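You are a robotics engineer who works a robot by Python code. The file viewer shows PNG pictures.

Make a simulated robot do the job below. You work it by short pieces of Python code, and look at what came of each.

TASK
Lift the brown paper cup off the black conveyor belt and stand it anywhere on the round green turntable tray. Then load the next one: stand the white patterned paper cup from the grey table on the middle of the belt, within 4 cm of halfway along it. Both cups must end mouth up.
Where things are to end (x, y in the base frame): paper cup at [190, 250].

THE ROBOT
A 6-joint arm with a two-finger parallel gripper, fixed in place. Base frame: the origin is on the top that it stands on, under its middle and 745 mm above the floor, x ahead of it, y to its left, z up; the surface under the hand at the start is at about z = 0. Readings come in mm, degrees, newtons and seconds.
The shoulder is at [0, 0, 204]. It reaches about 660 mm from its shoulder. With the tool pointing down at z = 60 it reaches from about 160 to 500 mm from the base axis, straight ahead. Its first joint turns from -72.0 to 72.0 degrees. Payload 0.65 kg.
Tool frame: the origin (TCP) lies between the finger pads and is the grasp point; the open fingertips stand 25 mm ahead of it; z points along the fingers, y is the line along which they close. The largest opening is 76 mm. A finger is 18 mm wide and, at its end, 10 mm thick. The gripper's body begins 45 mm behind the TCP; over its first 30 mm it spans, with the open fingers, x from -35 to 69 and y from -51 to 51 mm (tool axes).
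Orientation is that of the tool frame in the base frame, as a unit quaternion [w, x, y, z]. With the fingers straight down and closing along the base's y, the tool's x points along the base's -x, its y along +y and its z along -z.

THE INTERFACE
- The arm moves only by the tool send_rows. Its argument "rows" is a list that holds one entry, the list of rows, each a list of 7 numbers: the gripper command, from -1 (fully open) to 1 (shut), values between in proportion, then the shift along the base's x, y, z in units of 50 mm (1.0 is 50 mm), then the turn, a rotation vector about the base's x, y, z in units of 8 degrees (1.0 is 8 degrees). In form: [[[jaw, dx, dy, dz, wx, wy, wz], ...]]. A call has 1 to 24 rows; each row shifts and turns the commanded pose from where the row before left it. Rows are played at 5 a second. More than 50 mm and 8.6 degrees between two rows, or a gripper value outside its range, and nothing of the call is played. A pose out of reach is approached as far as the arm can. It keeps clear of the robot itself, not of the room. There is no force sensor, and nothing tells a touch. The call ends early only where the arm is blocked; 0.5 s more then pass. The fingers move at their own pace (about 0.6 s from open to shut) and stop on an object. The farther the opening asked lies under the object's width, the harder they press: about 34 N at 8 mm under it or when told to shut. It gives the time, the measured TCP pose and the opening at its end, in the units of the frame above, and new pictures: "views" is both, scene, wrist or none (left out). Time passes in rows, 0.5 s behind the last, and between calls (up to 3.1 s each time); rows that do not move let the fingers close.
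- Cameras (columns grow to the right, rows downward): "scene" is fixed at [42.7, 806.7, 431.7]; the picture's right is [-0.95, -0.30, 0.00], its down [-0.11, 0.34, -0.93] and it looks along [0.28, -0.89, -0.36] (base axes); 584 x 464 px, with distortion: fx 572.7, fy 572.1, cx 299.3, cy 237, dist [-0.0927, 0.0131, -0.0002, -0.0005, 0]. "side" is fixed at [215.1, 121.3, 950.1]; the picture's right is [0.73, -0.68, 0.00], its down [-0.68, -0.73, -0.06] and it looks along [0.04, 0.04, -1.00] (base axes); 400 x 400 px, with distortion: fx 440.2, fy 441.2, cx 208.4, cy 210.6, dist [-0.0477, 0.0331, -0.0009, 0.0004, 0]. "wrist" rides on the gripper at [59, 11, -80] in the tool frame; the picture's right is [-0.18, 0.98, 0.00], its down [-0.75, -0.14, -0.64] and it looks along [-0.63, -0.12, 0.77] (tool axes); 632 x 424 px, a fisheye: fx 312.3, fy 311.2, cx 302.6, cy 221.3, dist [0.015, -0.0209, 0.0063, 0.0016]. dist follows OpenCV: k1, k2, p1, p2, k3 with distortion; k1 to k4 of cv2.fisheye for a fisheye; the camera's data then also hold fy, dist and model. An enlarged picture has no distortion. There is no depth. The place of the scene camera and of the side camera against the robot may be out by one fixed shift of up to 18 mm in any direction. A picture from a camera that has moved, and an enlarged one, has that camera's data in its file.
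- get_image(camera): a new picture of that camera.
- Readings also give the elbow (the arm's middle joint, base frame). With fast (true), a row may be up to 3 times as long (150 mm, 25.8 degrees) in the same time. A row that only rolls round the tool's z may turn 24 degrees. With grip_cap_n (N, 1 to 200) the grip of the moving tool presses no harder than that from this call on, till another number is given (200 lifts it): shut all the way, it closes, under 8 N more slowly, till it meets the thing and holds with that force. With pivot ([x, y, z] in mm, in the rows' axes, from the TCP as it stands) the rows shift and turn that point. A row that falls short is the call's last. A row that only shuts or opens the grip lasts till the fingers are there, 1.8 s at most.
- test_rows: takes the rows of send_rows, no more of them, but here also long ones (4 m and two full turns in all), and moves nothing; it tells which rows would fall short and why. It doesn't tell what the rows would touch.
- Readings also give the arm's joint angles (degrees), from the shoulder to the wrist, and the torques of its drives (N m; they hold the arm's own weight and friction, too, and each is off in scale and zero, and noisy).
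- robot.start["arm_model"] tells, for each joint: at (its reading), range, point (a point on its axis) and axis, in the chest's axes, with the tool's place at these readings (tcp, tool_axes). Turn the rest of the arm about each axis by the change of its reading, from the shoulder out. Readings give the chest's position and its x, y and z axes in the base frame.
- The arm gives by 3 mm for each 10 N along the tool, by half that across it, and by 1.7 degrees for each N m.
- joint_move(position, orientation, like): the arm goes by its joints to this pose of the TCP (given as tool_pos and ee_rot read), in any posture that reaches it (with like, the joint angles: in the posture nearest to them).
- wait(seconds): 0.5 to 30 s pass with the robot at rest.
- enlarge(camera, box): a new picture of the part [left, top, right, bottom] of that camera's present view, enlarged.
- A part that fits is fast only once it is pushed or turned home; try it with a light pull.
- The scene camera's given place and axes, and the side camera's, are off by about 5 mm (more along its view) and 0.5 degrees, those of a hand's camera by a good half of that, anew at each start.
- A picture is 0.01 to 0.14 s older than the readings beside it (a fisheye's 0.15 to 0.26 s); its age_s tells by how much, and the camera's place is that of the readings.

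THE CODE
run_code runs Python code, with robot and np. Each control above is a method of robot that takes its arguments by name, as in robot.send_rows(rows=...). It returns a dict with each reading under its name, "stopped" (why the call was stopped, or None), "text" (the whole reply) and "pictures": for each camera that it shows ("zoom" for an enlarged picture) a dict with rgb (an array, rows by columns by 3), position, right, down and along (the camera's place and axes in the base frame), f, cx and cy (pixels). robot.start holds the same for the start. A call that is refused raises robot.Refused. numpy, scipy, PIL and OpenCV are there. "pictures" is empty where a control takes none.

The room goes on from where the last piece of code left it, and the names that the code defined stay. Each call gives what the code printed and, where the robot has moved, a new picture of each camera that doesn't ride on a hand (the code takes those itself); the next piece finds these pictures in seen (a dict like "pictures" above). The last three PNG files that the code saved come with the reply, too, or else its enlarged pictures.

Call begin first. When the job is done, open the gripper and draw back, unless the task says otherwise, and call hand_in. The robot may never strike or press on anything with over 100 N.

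Request:
begin()

```text
The code runs in /workdir/runs/start0.
clock: 0.0
tool_pos: [237.3, 2.5, 311.7]
ee_rot: [0.001, 0.0, 1.0, 0.0]
gripper_width: 76.0
joint angles: [-0.5, -13.4, 0.0, 66.8, 0.0, 89.9, 0.5]
joint torques: [0.02, -2.35, -0.08, -4.11, 0.0, 0.03, -0.03]
elbow: [-44.4, -0.5, 398.3]
chest position: [-0.6, -0.3, 203.7]
chest axes: [[1.0, 0.0, 0.0], [0.0, 1.0, 0.0], [0.0, 0.0, 1.0]]
at 0 s; pictures: scene, side
```

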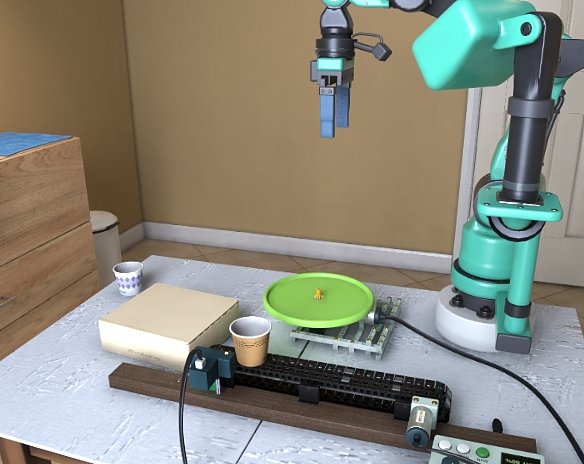

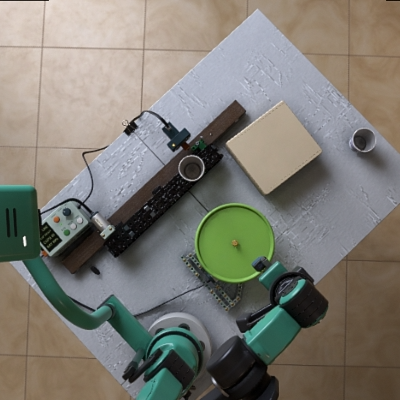

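```python
import numpy as np, cv2
from PIL import Image
print(robot.start.keys())
print(robot.start['arm_model'])
for k,v in robot.start['pictures'].items():
    print(k,{a:b for a,b in v.items() if a!='rgb'})
def save(p,name):
    Image.fromarray(p['rgb']).save(name)
r=robot.enlarge(camera='side',box=[20,80,260,320]);save(r['pictures']['zoom'],'a.png');print({a:b for a,b in r['pictures']['zoom'].items() if a!='rgb'}, r['pictures']['zoom']['rgb'].shape)
r=robot.enlarge(camera='scene',box=[90,240,330,430]);save(r['pictures']['zoom'],'b.png')
r=robot.get_image(camera='wrist');save(r['pictures']['wrist'],'c.png');print({a:b for a,b in r['pictures']['wrist'].items() if a!='rgb'})
```

```text
dict_keys(['stopped', 'text', 'clock', 'tool_pos', 'ee_rot', 'gripper_width', 'joint angles', 'joint torques', 'elbow', 'chest position', 'chest axes', 'pictures', 'arm_model'])
{'at': [-0.53, -13.39, 0.0, 66.83, 0.04, 89.94, 0.51], 'range': [[-69.0, 69.0], [-52.0, 84.0], [0.0, 0.0], [28.0, 167.0], [-164.0, 164.0], [-115.0, 115.0], [-172.0, 172.0]], 'point': [[0.0, 0.0, -104.0], [0.0, 0.0, 0.0], [-13.9, -0.1, 58.4], [-46.3, -0.4, 194.6], [137.5, 1.3, 273.3], [237.5, 2.2, 273.3], [237.6, 2.3, 214.3]], 'axis': [[0.0, 0.0, -1.0], [0.0, 0.0, 0.0], [0.0, 0.0, 0.0], [0.0, 0.0, 0.0], [1.0, 0.0093, 0.0], [-0.0093, 1.0, 0.0007], [0.001, 0.0007, -1.0]], 'slides': [False, False, False, False, False, False, False], 'tcp': [237.7, 2.3, 107.3], 'tool_axes': [[-1.0, -0.0004, -0.001], [-0.0004, 1.0, 0.0007], [0.001, 0.0007, -1.0]]}
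scene {'position': array([ 42.7, 806.7, 431.7]), 'right': array([-0.953 , -0.3029,  0.    ]), 'down': array([-0.108 ,  0.3399, -0.9342]), 'along': array([ 0.283 , -0.8903, -0.3567]), 'f': 572.7, 'cx': 299.3, 'cy': 237.0, 'fy': 572.1, 'dist': array([-0.0927,  0.0131, -0.0002, -0.0005,  0.    ]), 'model': 'radial', 'age_s': 0.079}
wrist {'position': array([177.4,  11.9, 390.2]), 'right': array([0.1846, 0.9828, 0.0024]), 'down': array([ 0.7512, -0.1426,  0.6445]), 'along': array([ 0.6338, -0.1171, -0.7647]), 'f': 312.3, 'cx': 302.6, 'cy': 221.3, 'fy': 311.2, 'dist': array([ 0.015 , -0.0209,  0.0063,  0.0016]), 'model': 'fisheye', 'age_s': 0.181}
side {'position': array([215.1, 121.3, 950.1]), 'right': array([ 0.7306, -0.6828,  0.    ]), 'down': array([-0.6817, -0.7294, -0.0561]), 'along': array([ 0.0383,  0.041 , -0.9984]), 'f': 440.2, 'cx': 208.4, 'cy': 210.6, 'fy': 441.2, 'dist': array([-0.0477,  0.0331, -0.0009,  0.0004,  0.    ]), 'model': 'radial', 'age_s': 0.043}
{'position': array([215.1, 121.3, 950.1]), 'right': array([ 0.7306, -0.6828,  0.    ]), 'down': array([-0.6817, -0.7294, -0.0561]), 'along': array([ 0.0383,  0.041 , -0.9984]), 'f': 726.9, 'cx': 314.4, 'cy': 217.4, 'age_s': 0.043} (400, 400, 3)
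{'position': array([177.4,  11.9, 390.2]), 'right': array([0.1846, 0.9828, 0.0024]), 'down': array([ 0.7512, -0.1426,  0.6445]), 'along': array([ 0.6338, -0.1171, -0.7647]), 'f': 312.3, 'cx': 302.6, 'cy': 221.3, 'fy': 311.2, 'dist': array([ 0.015 , -0.0209,  0.0063,  0.0016]), 'model': 'fisheye', 'age_s': 0.181}
at 0 s; pictures: a.png, b.png, c.png
```

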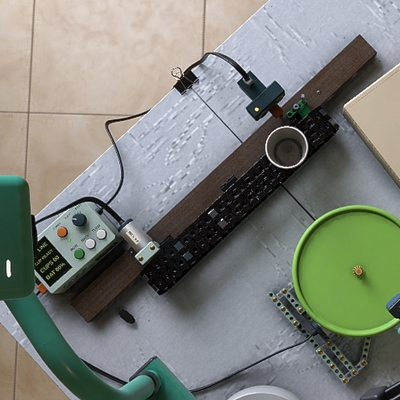

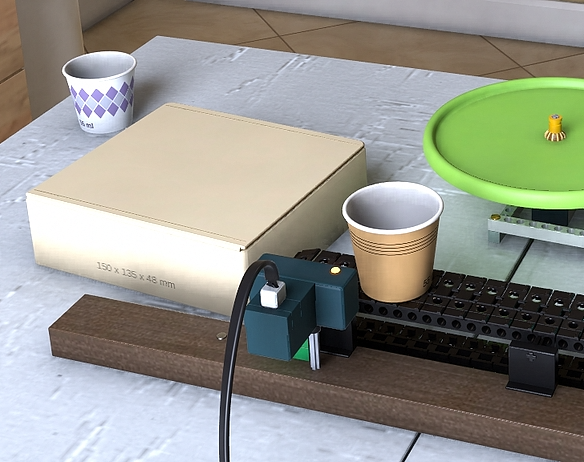

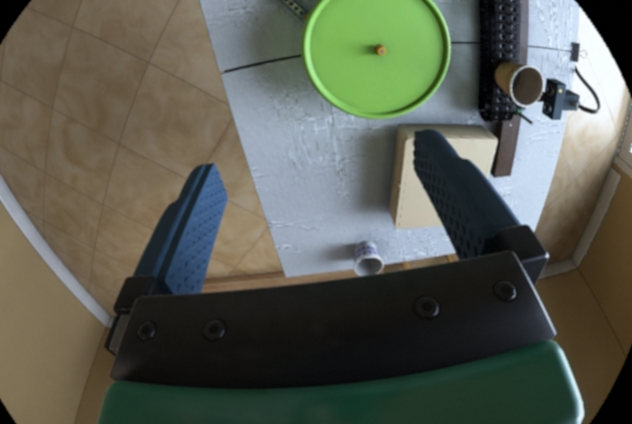

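```python
r=robot.enlarge(camera='side',box=[30,190,120,280]);save(r['pictures']['zoom'],'a.png')
r=robot.enlarge(camera='scene',box=[400,370,560,464]);save(r['pictures']['zoom'],'b.png')
r=robot.enlarge(camera='side',box=[150,105,250,205]);save(r['pictures']['zoom'],'c.png')
print(r['text'])
```

```text
3.99 times; it has an f, cx and cy of its own
at 0 s; pictures: a.png, b.png, c.png
```

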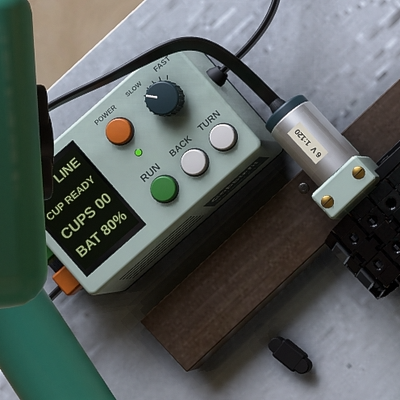

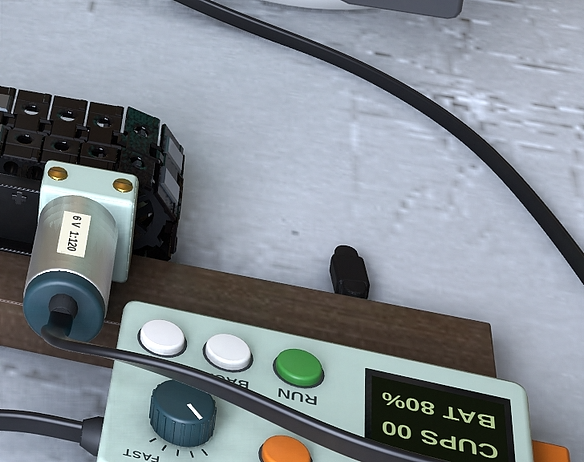

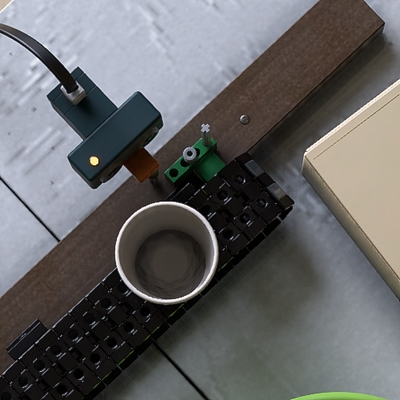

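```python
from scipy.spatial.transform import Rotation as Rot
from scipy.optimize import least_squares
def axes(p): return np.array([p['right'],p['down'],p['along']],float)
def Kmat(p): return np.array([[p['f'],0,p['cx']],[0,p.get('fy',p['f']),p['cy']],[0,0,1.]])
def ray(p,uv):
    uv=np.array(uv,float).reshape(-1,1,2)
    K=Kmat(p)
    if p.get('model')=='fisheye': n=cv2.fisheye.undistortPoints(uv,K,np.array(p['dist'],float))
    elif 'dist' in p: n=cv2.undistortPoints(uv,K,np.array(p['dist'],float))
    else: n=cv2.undistortPoints(uv,K,None)
    n=n.reshape(-1,2); d=np.c_[n,np.ones(len(n))]@axes(p)
    d/=np.linalg.norm(d,axis=1)[:,None]
    return d if len(d)>1 else d[0]
def proj(p,X):
    X=np.array(X,float).reshape(-1,3); c=(X-p['position'])@axes(p).T
    K=Kmat(p)
    if p.get('model')=='fisheye': u,_=cv2.fisheye.projectPoints(c.reshape(-1,1,3),np.zeros(3),np.zeros(3),K,np.array(p['dist'],float))
    else: u,_=cv2.projectPoints(c,np.zeros(3),np.zeros(3),K,np.array(p['dist'],float) if 'dist' in p else None)
    return u.reshape(-1,2)
def onz(p,uv,z):
    d=ray(p,uv); 
    if d.ndim==1: return p['position']+d*(z-p['position'][2])/d[2]
    return p['position']+d*((z-p['position'][2])/d[:,2])[:,None]
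def tri(obs):
    A=np.zeros((3,3));b=np.zeros(3)
    for p,uv in obs:
        d=ray(p,uv);M=np.eye(3)-np.outer(d,d);A+=M;b+=M@p['position']
    X=np.linalg.solve(A,b)
    return X.round(1),[round(float(np.linalg.norm(np.cross(X-p['position'],ray(p,uv)))),1) for p,uv in obs]
S=robot.start['pictures']; sc,sd,w0=S['scene'],S['side'],S['wrist']
print('brown rim',tri([(sc,(250.5,326.5)),(sd,(191.7,168.2)),(w0,(527,86))]))
print('white rim',tri([(sc,(127.5,267)),(sd,(364,140)),(w0,(369,265))]))
print('tray pin top',tri([(sc,(319,289.5)),(sd,(234.5,242.5)),(w0,(381,50))]))
print('brown rim',tri([(sc,(250.5,326.5)),(sd,(191.7,168.2))]))
print('white rim',tri([(sc,(127.5,267)),(sd,(364,140))]))
print('tray pin top',tri([(sc,(319,289.5)),(sd,(234.5,242.5))]))
for z in (20,30,40):
    print(z,onz(sd,[(218,155),(112,250)],z).round())
r=robot.enlarge(camera='scene',box=[250,250,410,370]);save(r['pictures']['zoom'],'a.png')
r=robot.enlarge(camera='scene',box=[90,240,170,310]);save(r['pictures']['zoom'],'b.png')
r=robot.enlarge(camera='scene',box=[180,300,300,400]);save(r['pictures']['zoom'],'c.png')
```

```text
brown rim (array([280.3, 246.4,  86.8]), [2.9, 6.0, 5.5])
white rim (array([591. ,  47.9,  36.7]), [1.2, 4.5, 4.3])
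tray pin top (array([241.7,  79.3,  62.3]), [1.9, 4.8, 5.2])
brown rim (array([283.1, 241.7,  81.3]), [1.5, 1.5])
white rim (array([593.7,  43.8,  34.7]), [1.4, 1.4])
tray pin top (array([244.3,  75. ,  59.4]), [0.5, 0.5])
20 [[347. 232.  20.]
 [ 45. 238.  20.]]
30 [[345. 231.  30.]
 [ 47. 236.  30.]]
40 [[344. 230.  40.]
 [ 49. 235.  40.]]
at 0 s; pictures: a.png, b.png, c.png
```

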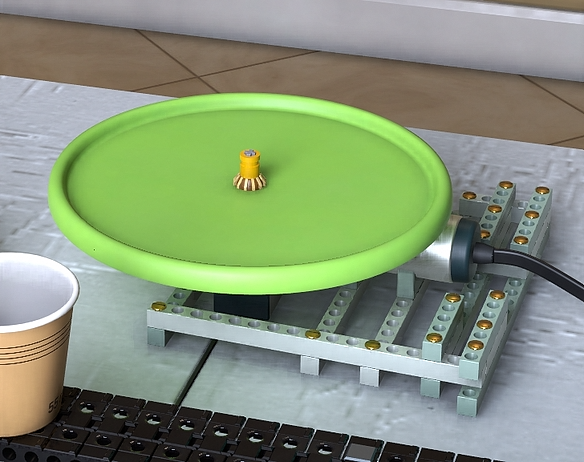

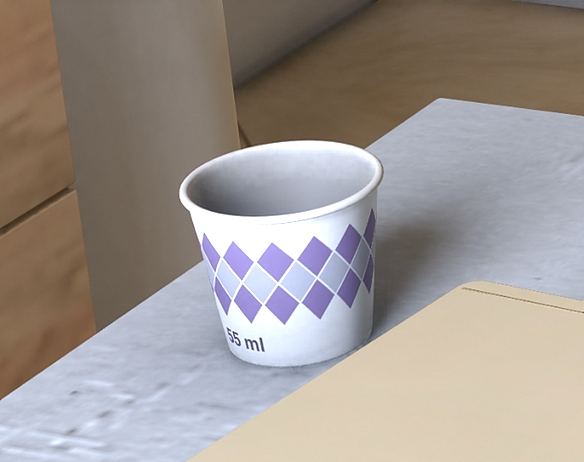

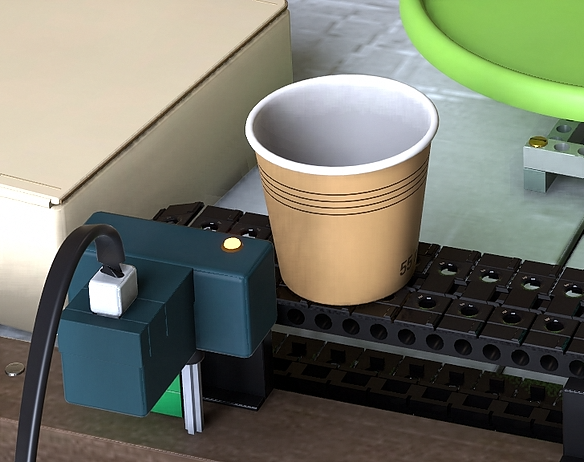

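```python
state={'r':robot.start,'jaw':-1.0}
def q2R(q): return Rot.from_quat([q[1],q[2],q[3],q[0]])
def R2q(R): 
    q=R.as_quat(); return [q[3],q[0],q[1],q[2]]
R0=Rot.from_matrix(np.array([[-1,0,0],[0,1,0],[0,0,-1.]]))
def ori(yaw,tilt=0):
    # tilt: fingers lean outward (toward the yaw heading)
    return Rot.from_euler('z',yaw,degrees=True)*Rot.from_euler('y',-tilt,degrees=True)*R0
state['p']=np.array(robot.start['tool_pos'],float); state['R']=q2R(robot.start['ee_rot'])
def plan(p,R,jaw=None,step=35,astep=7,p0=None,Rs=None):
    jaw=state['jaw'] if jaw is None else jaw
    p0=state['p'] if p0 is None else np.array(p0,float); Rs=state['R'] if Rs is None else Rs
    d=np.array(p,float)-p0; w=(R*Rs.inv()).as_rotvec(degrees=True)
    n=int(max(1,np.ceil(np.linalg.norm(d)/step),np.ceil(np.linalg.norm(w)/astep)))
    return [[float(jaw)]+list(map(float,d/n/50))+list(map(float,w/n/8)) for _ in range(n)]
def show(r):
    R=q2R(r['ee_rot'])
    print('t',r['clock'],'pos',r['tool_pos'],'z',R.apply([0,0,1]).round(3),'y',R.apply([0,1,0]).round(3),'w',r['gripper_width'],'stop',r['stopped'],'J',r['joint angles'],'T',r['joint torques'])
def move(p,R=None,jaw=None,step=35,astep=7,views='none',**kw):
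    R=state['R'] if R is None else R
    rows=plan(p,R,jaw,step,astep)
    if jaw is not None: state['jaw']=jaw
    while rows:
        part,rows=rows[:24],rows[24:]
        r=robot.send_rows(rows=[part],views=views if not rows else 'none',**kw)
        state['r']=r
        if r['stopped']:
            print('STOPPED',r['text']); state['p']=np.array(r['tool_pos'],float); state['R']=q2R(r['ee_rot']); show(r); raise RuntimeError('stopped')
    state['p']=np.array(p,float); state['R']=R
    show(r); return r
W=[]
def wshot(name=None,scale=2):
    p=robot.get_image(camera='wrist')['pictures']['wrist']; W.append(p)
    if name: Image.fromarray(p['rgb']).resize((632*scale,424*scale),Image.BICUBIC).save(name)
    print('W',len(W)-1,p['position']); return p
print(robot.test_rows(rows=[plan([230,200,260],ori(45))])['text'])
move([230,200,260],ori(45)); robot.wait(seconds=0.5); wshot('a.png')
```

```text
every row is in reach
t 1.9 pos [230.6, 199.6, 259.7] z [-0.    -0.004 -1.   ] y [-0.709  0.705 -0.003] w 76.0 stop None J [-41.1, 2.1, 0.0, 83.8, -0.1, 90.2, -4.0] T [0.35, -4.44, -0.03, -4.61, 0.02, -0.04, -0.03]
W 0 [180.6 164.6 337.5]
at 2 s; pictures: scene, side, a.png
```

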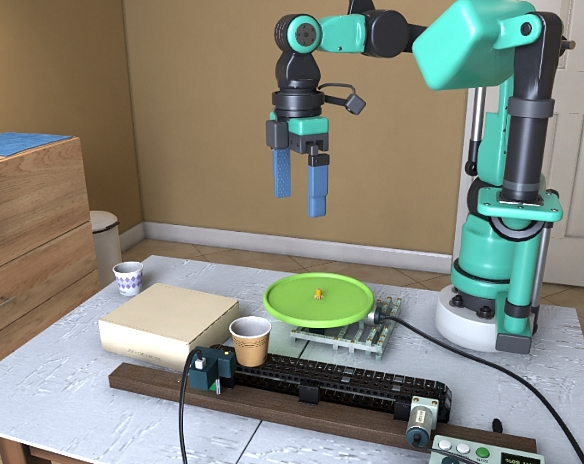

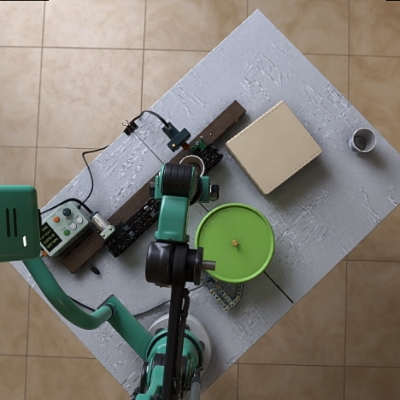

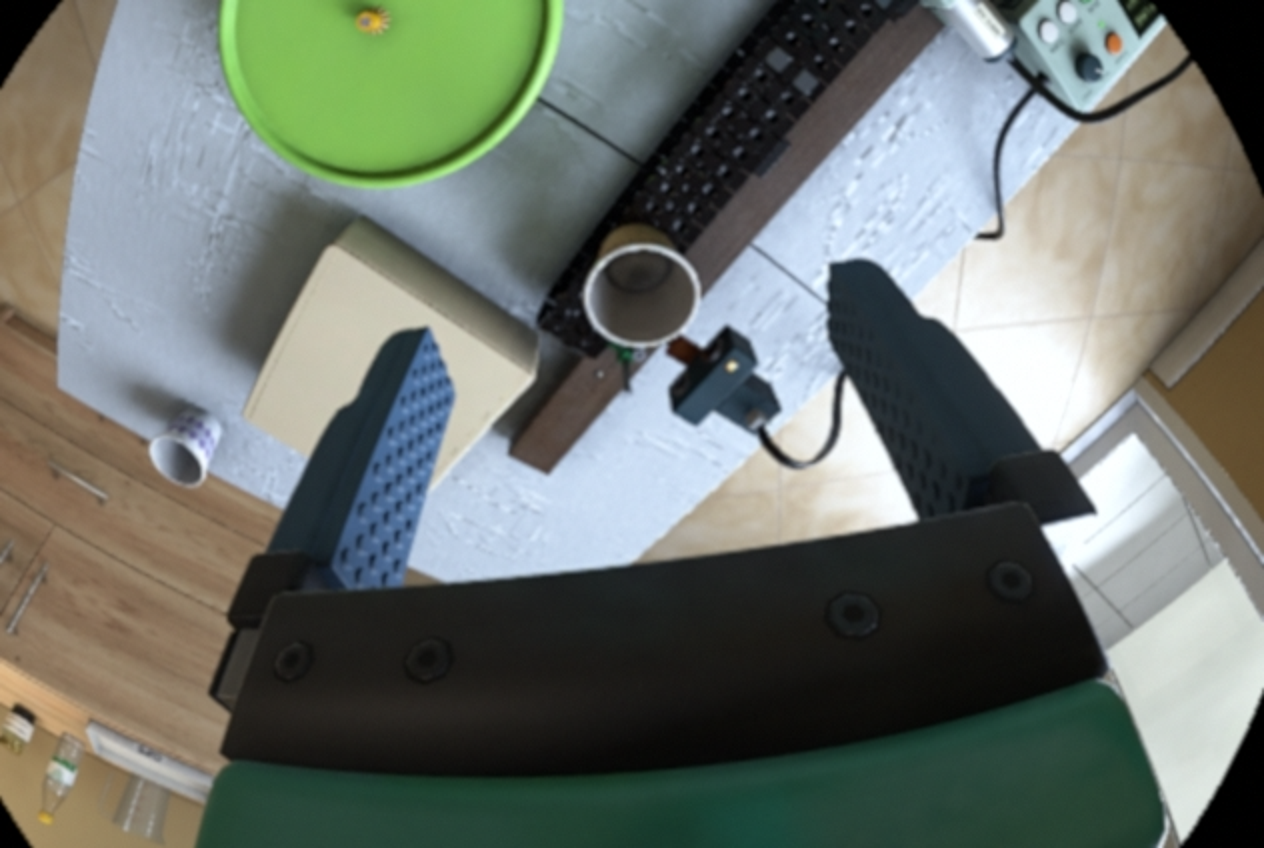

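```python
print('head',tri([(sc,(465,45)),(sd,(15,222))]))
print(robot.test_rows(rows=[plan([280,245,190],ori(90))])['text'])
move([280,245,190],ori(90)); robot.wait(seconds=0.5); wshot('a.png')
move([200,245,190],ori(90)); robot.wait(seconds=0.5); wshot('b.png')
move([220,150,190],ori(60)); robot.wait(seconds=0.5); wshot('c.png')
```

```text
head (array([ 57. , 294.6, 415.4]), [4.0, 4.0])
every row is in reach
t 4.3 pos [281.0, 243.2, 189.2] z [ 0.001 -0.004 -1.   ] y [-1.    -0.004 -0.001] w 76.0 stop None J [-40.8, 21.9, 0.0, 100.2, -0.1, 90.1, -49.4] T [-0.36, -6.13, -0.01, -4.32, -0.01, -0.07, 0.02]
W 1 [268.9 182.8 267.8]
t 5.7 pos [197.2, 242.8, 187.4] z [ 0.003 -0.003 -1.   ] y [-1.    -0.    -0.003] w 76.0 stop None J [-50.9, 5.7, 0.0, 104.6, -0.2, 90.0, -39.2] T [0.61, -3.86, 0.02, -4.37, 0.09, 0.1, -0.06]
W 2 [187.  181.9 265.1]
t 7.6 pos [222.3, 146.2, 189.7] z [ 0.001  0.003 -1.   ] y [-0.865  0.502  0.001] w 76.0 stop None J [-33.5, -8.5, 0.0, 103.3, 0.1, 89.9, -26.4] T [-0.5, -2.53, -0.01, -4.34, -0.09, 0.04, 0.03]
W 3 [181.3 100.1 267.2]
at 8 s; pictures: scene, side, a.png, b.png, c.png
```

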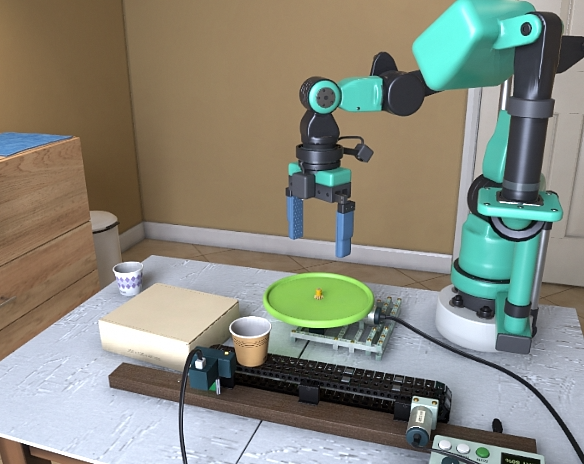

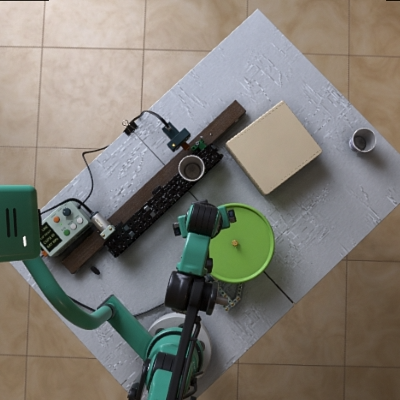

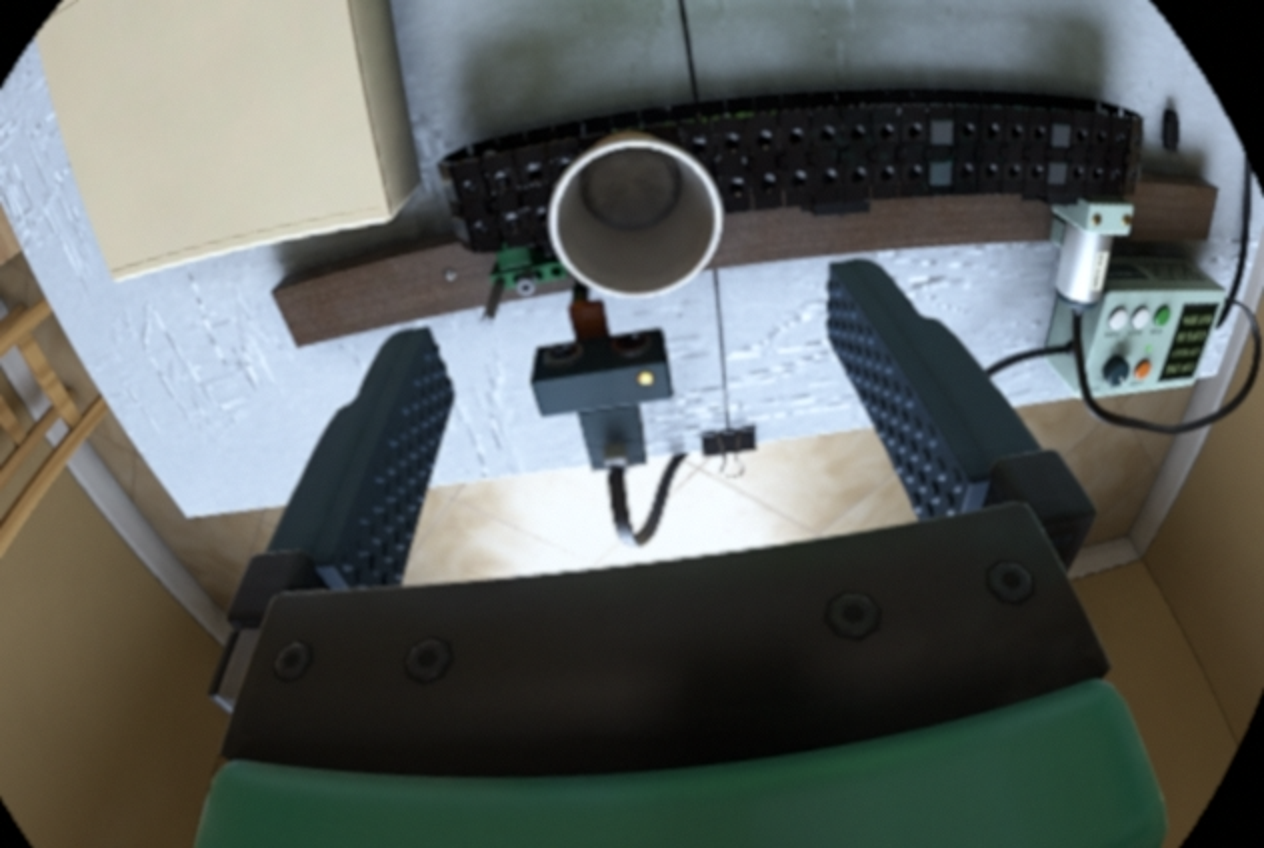

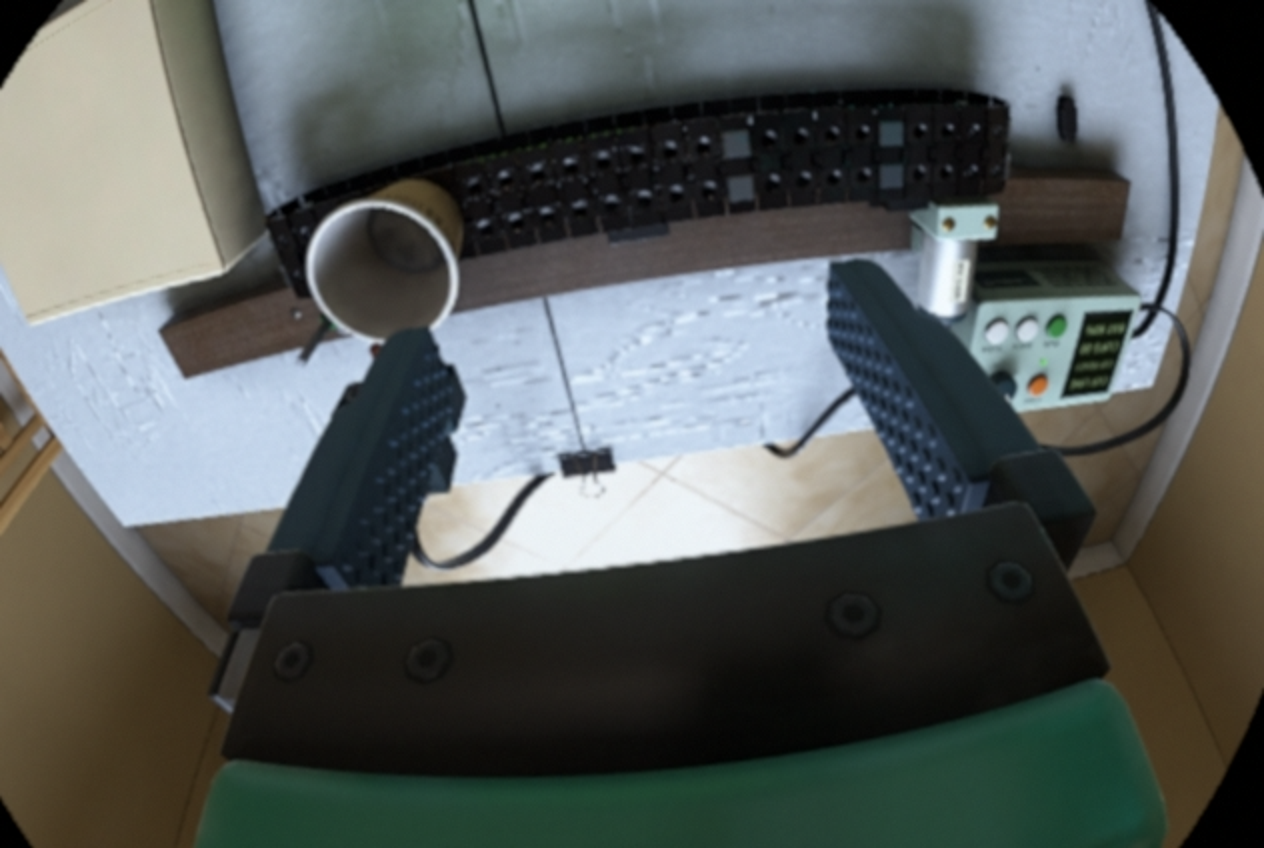

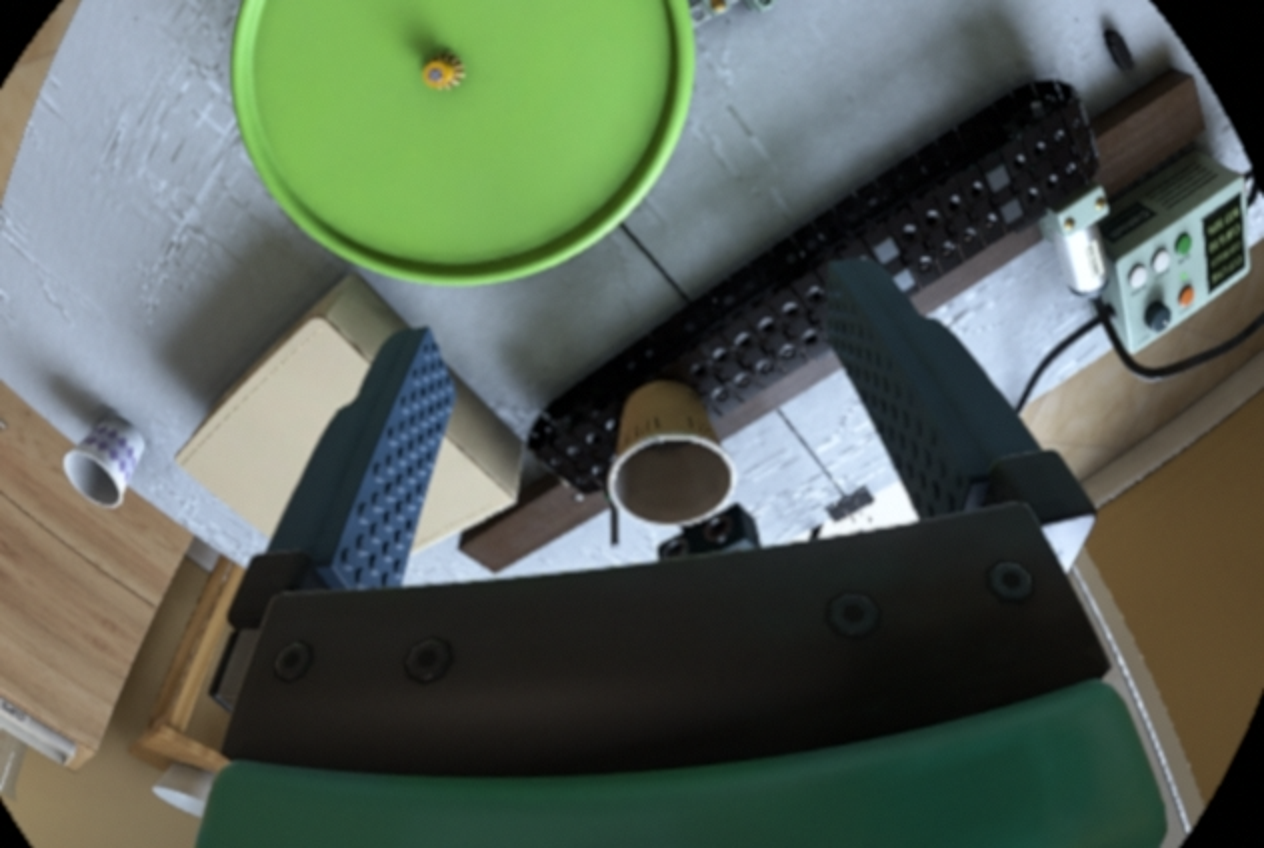

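```python
from scipy.ndimage import map_coordinates
def circ(c,r,n=72):
    a=np.linspace(0,2*np.pi,n,endpoint=False); return np.c_[c[0]+r*np.cos(a),c[1]+r*np.sin(a),np.full(n,c[2])]
def ridge(p,c,r,win=4):
    g=p['rgb'].astype(float).min(axis=2)
    u=proj(p,circ(c,r)); cen=u.mean(0); out=[]
    t=np.roll(u,-1,0)-np.roll(u,1,0); n=np.c_[t[:,1],-t[:,0]]; n/=np.linalg.norm(n,axis=1)[:,None]
    s=np.linspace(-win,win,8*win+1)
    for a,b in zip(u,n):
        pts=a+s[:,None]*b; v=map_coordinates(g,[pts[:,1],pts[:,0]],order=3,mode='nearest'); i=v.argmax()
        if 1<i<len(s)-2 and v[i]-max(v[:i].min(),v[i:].min())>15: out.append(pts[i])
    return np.array(out)
def fitc(ps,pts,x0):
    def res(x):
        o=[]
        for p,u in zip(ps,pts):
            P=onz(p,u,x[2]); o+=list(np.linalg.norm(P[:,:2]-x[:2],axis=1)-x[3])
        return o
    s=least_squares(res,x0,loss='soft_l1',f_scale=0.5); return s.x,np.std(res(s.x))
def h(u): return ((u[0]-0.5)/2,(u[1]-0.5)/2)
X,e=tri([(W[0],h((642,295))),(W[1],h((636,217))),(W[2],h((383,271))),(W[3],h((672,479)))]);print(X,e)
x=np.r_[X,24]
for it in range(2):
    pts=[ridge(p,x[:3],x[3]) for p in W[:4]]; print([len(a) for a in pts])
    x,e=fitc(W[:4],pts,x); print(x.round(2),e)
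for p,u in zip(W,pts):
    P=onz(p,u,x[2]); s=least_squares(lambda y:np.linalg.norm(P[:,:2]-y[:2],axis=1)-y[2],[x[0],x[1],x[3]],loss='soft_l1',f_scale=.3); print(s.x.round(1))
brown=x
print('pad A1',tri([(W[0],h((779,59))),(W[1],h((941,132))),(W[2],h((736,143))),(W[3],h((885,250)))]))
print('pad A2',tri([(W[0],h((805,82))),(W[1],h((940,173))),(W[2],h((740,188))),(W[3],h((903,280)))]))
print('pad B1',tri([(W[1],h((1060,135))),(W[2],h((891,133))),(W[3],h((998,177)))]))
print('pad B2',tri([(W[1],h((1057,173))),(W[2],h((891,176))),(W[3],h((1011,210)))]))
print('pin',tri([(W[0],h((367,20))),(W[3],h((435,74))),(w0,(381,50))]))
print('led',tri([(W[0],h((732,366))),(W[1],h((646,378)))]))
print('post',tri([(W[0],h((628,390))),(W[1],h((488,316))),(W[2],h((304,358))),(W[3],h((614,543)))]))
print('box corner',tri([(W[0],h((536,374))),(W[1],h((390,219))),(W[2],h((224,272))),(W[3],h((516,500)))]))
print('box corner2',tri([(W[0],h((245,413))),(W[3],h((177,459)))]))
print('white',tri([(W[0],h((178,461))),(W[3],h((95,478))),(w0,(369,265))]))
```

```text
[272.  246.1  87.3] [1.9, 0.3, 1.7, 0.2]
[54, 55, 63, 57]
[272.13 246.6   89.6   24.35] 0.7798217705620283
[70, 72, 63, 62]
[272.29 247.02  89.57  24.59] 0.8450333715547247
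[273.3 248.   24.4]
[272.  247.2  24.7]
[271.5 245.5  24.5]
[272.4 246.8  24.5]
pad A1 (array([151.9, 237.8,  45.6]), [1.9, 0.5, 2.1, 0.9])
pad A2 (array([152. , 254.5,  45.7]), [1.7, 0.5, 1.7, 0.5])
pad B1 (array([ 92.8, 237.5,  45.7]), [0.9, 1.2, 0.9])
pad B2 (array([ 93.1, 254.3,  46.1]), [0.9, 1.2, 1.0])
pin (array([234.6,  81. ,  68.4]), [1.3, 1.4, 2.3])
led (array([277.5, 303.8,  89.6]), [0.5, 0.5])
post (array([332.4, 282.6,  62.3]), [0.9, 0.1, 1.5, 0.7])
box corner (array([363.5, 241.2,  44.2]), [1.0, 0.6, 1.4, 0.4])
box corner2 (array([493.8,  93. ,  46.3]), [0.4, 0.4])
white (array([578.6,  49.9,  43.6]), [0.7, 1.5, 1.7])
at 8 s; pictures: none, as the robot has not moved
```

```python
def sync():
    r=state['r']; state['p']=np.array(r['tool_pos'],float); state['R']=q2R(r['ee_rot'])
r=robot.send_rows(rows=[[[-1,0,0,0,0,0,0]]]); show(r); state['r']=r
sync()
move([240,80,190],ori(0)); robot.wait(seconds=0.5); wshot('a.png'); sync()
move([260,130,190],ori(-60)); robot.wait(seconds=0.5); wshot('b.png'); sync()
move([480,40,170],ori(5,15)); robot.wait(seconds=0.5); wshot('c.png'); sync()
```

```text
t 8.4 pos [222.2, 146.7, 189.7] z [ 0.002  0.001 -1.   ] y [-0.866  0.5   -0.001] w 76.0 stop None J [-33.7, -8.4, 0.0, 103.3, 0.0, 89.9, -26.4] T [0.02, -2.98, -0.09, -4.4, 0.0, 0.02, -0.02]
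t 10.7 pos [238.9, 82.6, 189.4] z [-0.004  0.002 -1.   ] y [0.    1.    0.002] w 76.0 stop None J [-18.9, -12.2, 0.0, 102.5, 0.2, 90.3, 19.0] T [0.32, -3.02, 0.04, -4.55, -0.03, 0.0, -0.06]
W 4 [178.9  92.5 267.5]
t 13.4 pos [258.8, 131.4, 189.3] z [-0.001 -0.002 -1.   ] y [ 0.866  0.5   -0.002] w 76.0 stop None J [-26.9, -1.2, 0.0, 103.9, -0.1, 90.0, 86.9] T [-0.15, -3.99, -0.07, -4.58, 0.07, -0.05, -0.07]
W 5 [237.6 186.7 268. ]
t 16.2 pos [477.3, 38.8, 170.9] z [ 0.261  0.02  -0.965] y [-0.088  0.996 -0.004] w 76.0 stop None J [-4.7, 43.1, 0.0, 95.1, -0.1, 74.9, -0.4] T [-0.14, -7.88, -0.07, -4.35, -0.09, -0.21, 0.03]
W 6 [398.3  43.6 232.7]
at 17 s; pictures: scene, side, a.png, b.png, c.png
```

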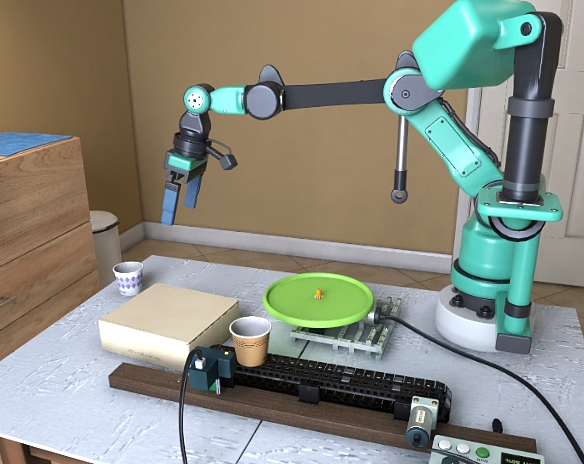

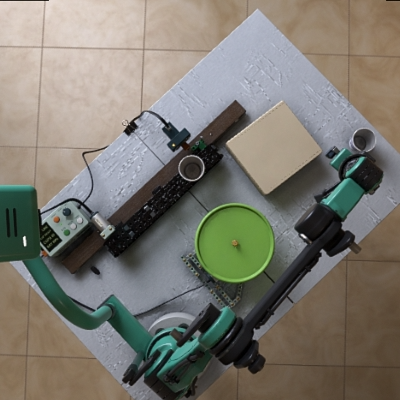

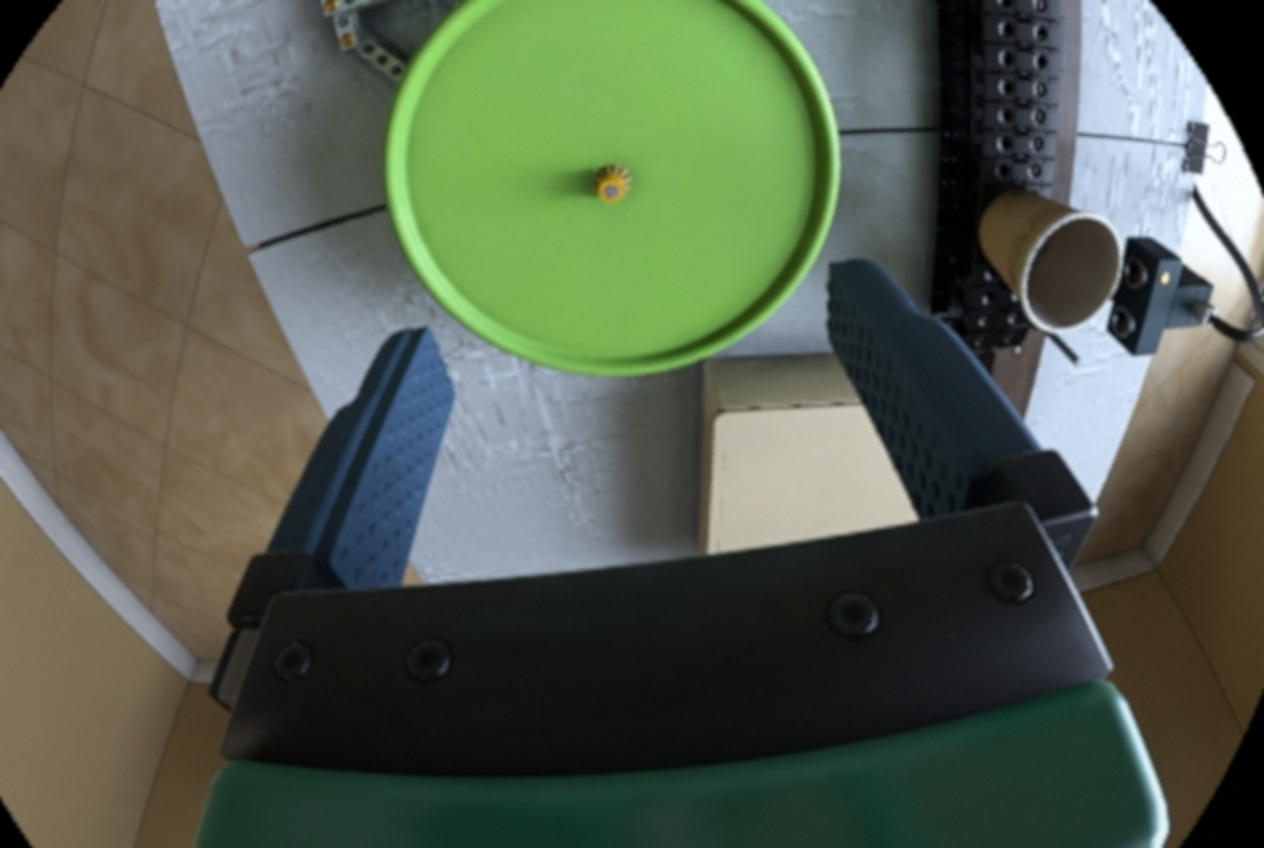

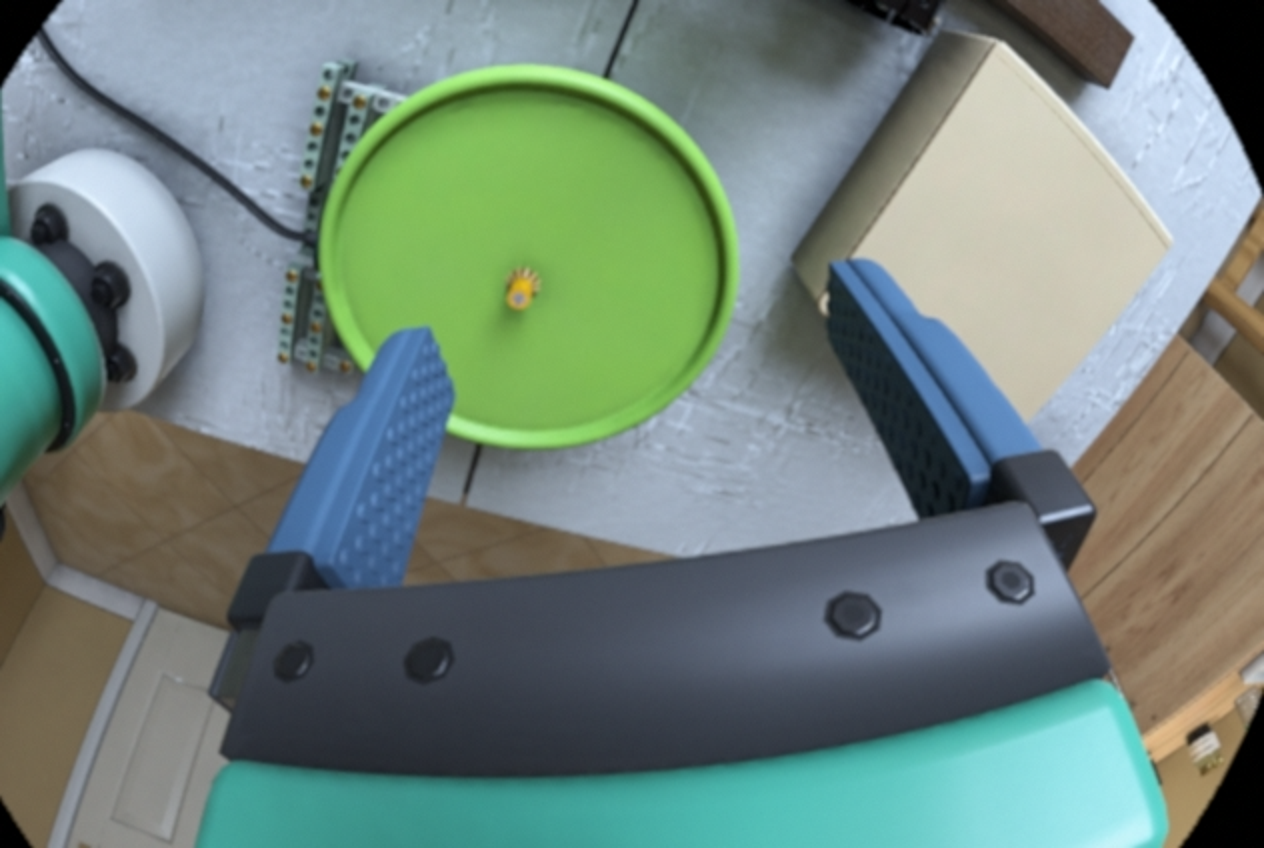

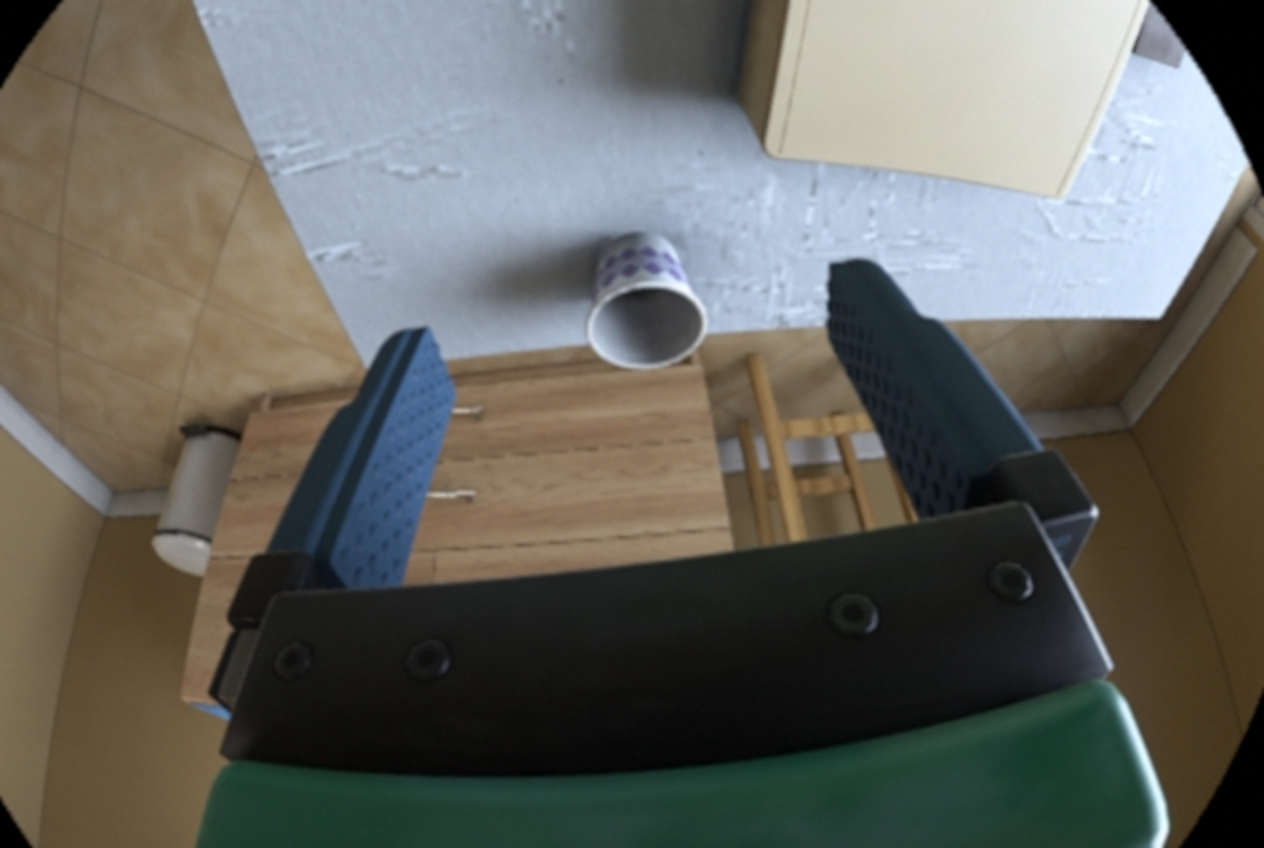

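```python
cams={i:W[i] for i in range(7)}; cams['s']=w0; cams['sc']=sc; cams['sd']=sd
obs={
'A1':{0:(779,59),1:(941,132),2:(736,143),3:(885,250)},
'A2':{0:(805,82),1:(940,173),2:(740,188),3:(903,280)},
'B1':{1:(1060,135),2:(891,133),3:(998,177)},
'B2':{1:(1057,173),2:(891,176),3:(1011,210)},
'pin':{0:(367,20),3:(435,74),4:(611,191),5:(519,299),'sc':(250+250.5*160/584-0.36,250+153*120/438*0+0)},
'led':{0:(732,366),1:(646,378),4:(1165,278)},
'post':{0:(628,390),1:(488,316),2:(304,358),3:(614,543),4:(1077,359)},
'box1':{0:(536,374),1:(390,219),2:(224,272),3:(516,500),5:(998,41)},
'box2':{0:(245,413),3:(177,459),6:(768,154)},
'box3':{1:(114,279),2:(31,324),5:(1171,243),6:(1062,197)},
'orange':{0:(1114,43),1:(1143,370),2:(1038,384),3:(1187,296)},
'green':{1:(1162,315),2:(1056,326),3:(1184,243)},
'plank1':{0:(548,473),1:(298,346),2:(185,378),3:(497,572),5:(1108,87)},
'tabc':{1:(188,517),2:(127,526),6:(1160,318)},
'brown':{0:(642,295),1:(636,217),2:(383,271),3:(672,479),4:(1072,271)},
'white':{0:(178,461),3:(95,478),6:(647,324)},
}
obs['pin'].pop('sc')
obs={k:{c:h(u) for c,u in v.items()} for k,v in obs.items()}
def corr(p,x):
    q=dict(p); A=axes(p); q['position']=p['position']+x[:3]@A
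    A2=Rot.from_rotvec(x[3:6],degrees=True).as_matrix()@A
    q['right'],q['down'],q['along']=A2; return q
names=list(obs)
X0=np.array([tri([(cams[c],u) for c,u in obs[k].items()])[0] for k in names])
def res(x):
    o=list(x[:3]/2.5*0.7)+list(x[3:6]/0.3*0.7)
    P=x[6:6+3*len(names)].reshape(-1,3); D=x[6+3*len(names):].reshape(-1,6)
    o+=list((D[:,:3]/0.4*.7).ravel())+list((D[:,3:]/0.1*.7).ravel())
    cc={i:corr(corr(cams[i],x[:6]),D[i]) for i in range(7)}
    for k,X in zip(names,P):
        for c,u in obs[k].items(): o+=list((proj(cc[c],X)[0]-u)*(0.3 if k in('brown','white') else 1))
    return np.array(o)
s=least_squares(res,np.r_[np.zeros(6),X0.ravel(),np.zeros(42)],loss='soft_l1')
wc=s.x[:6]; print(wc.round(2),np.std(s.fun))
cov=np.linalg.inv(s.jac.T@s.jac)*.5; print(np.sqrt(np.diag(cov))[:6].round(2))
for k,a,b in zip(names,X0,s.x[6:].reshape(-1,3)): print(k,a,b.round(1))
print(s.x[6+3*len(names):].reshape(-1,6).round(2))
```

```text
[-5.08  1.25 -0.5   0.1  -0.33  0.32] 2.030573236987333
[0.62 1.76 1.98 0.19 0.16 0.15]
A1 [151.9 237.8  45.6] [155.6 236.4  45.6]
A2 [152.  254.5  45.7] [155.6 253.3  45.9]
B1 [ 92.8 237.5  45.7] [ 96.1 236.4  45.2]
B2 [ 93.1 254.3  46.1] [ 96.3 253.3  45.8]
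pin [237.9  80.2  62.1] [238.8  78.2  66.8]
led [277.8 302.6  91. ] [281.3 304.4  87.2]
post [330.6 280.9  66.4] [335.4 281.9  64.7]
box1 [366.2 242.   43. ] [367.8 241.5  45.3]
box2 [501.4  94.   42.5] [504.6  92.9  43.7]
box3 [514.2 224.6  46.9] [517.3 225.8  45.4]
orange [ -0.5 367.9  43.3] [  1.8 365.4  44.1]
green [ -4.4 333.1  42.2] [ -2.1 331.5  42.5]
plank1 [420.1 276.8  48.6] [450.7 298.4  17.7]
tabc [638.2 422.4  -4.2] [639.9 424.5  -4.2]
brown [271.5 245.1  90.4] [275.8 245.4  88.6]
white [581.5  50.   42.1] [586.8  48.7  41.4]
[[ 0.11  0.17 -0.1   0.06 -0.07  0.06]
 [ 0.1  -0.64  0.31 -0.12 -0.06  0.04]
 [-0.13 -0.01  0.01  0.01  0.05  0.01]
 [ 0.15  0.28 -0.14  0.07 -0.01 -0.1 ]
 [-0.11  0.28  0.11  0.07  0.06 -0.06]
 [-0.05 -0.07 -0.18 -0.06 -0.05  0.02]
 [-0.15 -0.13  0.01 -0.03  0.04  0.04]]
at 17 s; pictures: none, as the robot has not moved
```

```python
obs['plank1'].pop(5)
X0=np.array([tri([(cams[c],u) for c,u in obs[k].items()])[0] for k in names])
s=least_squares(res,np.r_[np.zeros(6),X0.ravel(),np.zeros(42)],loss='soft_l1')
wc=s.x[:6]; print(wc.round(2),np.std(s.fun))
P=s.x[6:6+3*len(names)].reshape(-1,3)
for k,X in zip(names,P): print(k,X.round(1),{c:(proj(corr(cams[c],wc),X)[0]-u).round(1).tolist() for c,u in obs[k].items()})
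r=state['r']; Rt=q2R(r['ee_rot']); pt=np.array(r['tool_pos'])
im=np.array(Image.fromarray(W[6]['rgb']).resize((632*3,424*3),Image.BICUBIC))
for cam,col in((W[6],(255,0,0)),(corr(W[6],wc),(255,255,0))):
    for sy in(-1,1):
        for sx in (-1,1):
            pts=np.array([[9*sx,38*sy,z] for z in np.arange(25,-30,-5)])
            for u in proj(cam,pt+Rt.apply(pts)): cv2.circle(im,(int(u[0]*3+1),int(u[1]*3+1)),3,col,-1)
Image.fromarray(im[300:950,400:1600]).save('a.png')
```

```text
[-4.96  0.71 -0.82  0.28 -0.3   0.3 ] 0.3243519587136513
A1 [155.6 236.6  45.7] {0: [0.2, -0.2], 1: [-0.1, -1.6], 2: [-0.8, 0.5], 3: [0.8, 0.9]}
A2 [155.7 253.4  46.1] {0: [0.8, -0.1], 1: [-0.0, -1.5], 2: [-0.6, 0.1], 3: [0.2, 1.1]}
B1 [ 96.1 236.7  45.2] {1: [-0.2, -1.3], 2: [-0.6, 0.0], 3: [0.7, 1.0]}
B2 [ 96.4 253.5  45.8] {1: [-0.2, -1.3], 2: [-0.6, -0.1], 3: [0.9, 1.0]}
pin [238.6  78.4  67.4] {0: [0.0, 0.5], 3: [0.5, 0.6], 4: [-0.3, 0.7], 5: [-0.2, -0.5]}
led [281.3 304.6  87.4] {0: [0.8, -0.4], 1: [0.1, -1.5], 4: [0.0, 1.1]}
post [335.4 281.9  65.2] {0: [0.4, 0.4], 1: [0.9, -1.1], 2: [-0.8, 0.4], 3: [0.5, 0.1], 4: [-0.9, 1.3]}
box1 [367.5 241.3  46.3] {0: [0.2, 1.1], 1: [0.7, -1.3], 2: [0.1, 0.2], 3: [-0.1, 0.7], 5: [0.0, -0.4]}
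box2 [504.5  92.9  44.2] {0: [0.6, 1.6], 3: [0.2, 0.2], 6: [-0.7, -0.6]}
box3 [517.4 225.7  45.8] {1: [0.9, -0.9], 2: [-0.7, 0.0], 5: [0.4, -0.3], 6: [-0.4, -0.3]}
orange [  2.1 365.4  44.5] {0: [0.6, -0.2], 1: [0.0, -1.8], 2: [-0.5, 0.1], 3: [0.5, 1.2]}
green [ -2.1 331.9  42.6] {1: [-0.1, -1.1], 2: [-0.3, -0.3], 3: [0.5, 1.1]}
plank1 [451.5 299.5  17.6] {0: [0.8, 0.4], 1: [0.6, -1.1], 2: [-0.1, 0.1], 3: [-0.6, 0.9]}
tabc [640.9 425.2  -3.8] {1: [0.7, -0.7], 2: [-0.6, 0.3], 6: [-0.4, -0.4]}
brown [275.7 245.3  88.9] {0: [0.6, -0.5], 1: [0.5, -1.0], 2: [-0.8, 0.4], 3: [0.3, 0.6], 4: [-0.6, 1.4]}
white [586.7  48.7  42.1] {0: [0.7, -0.4], 3: [-0.5, -0.4], 6: [0.2, 0.2]}
at 17 s; pictures: a.png
```

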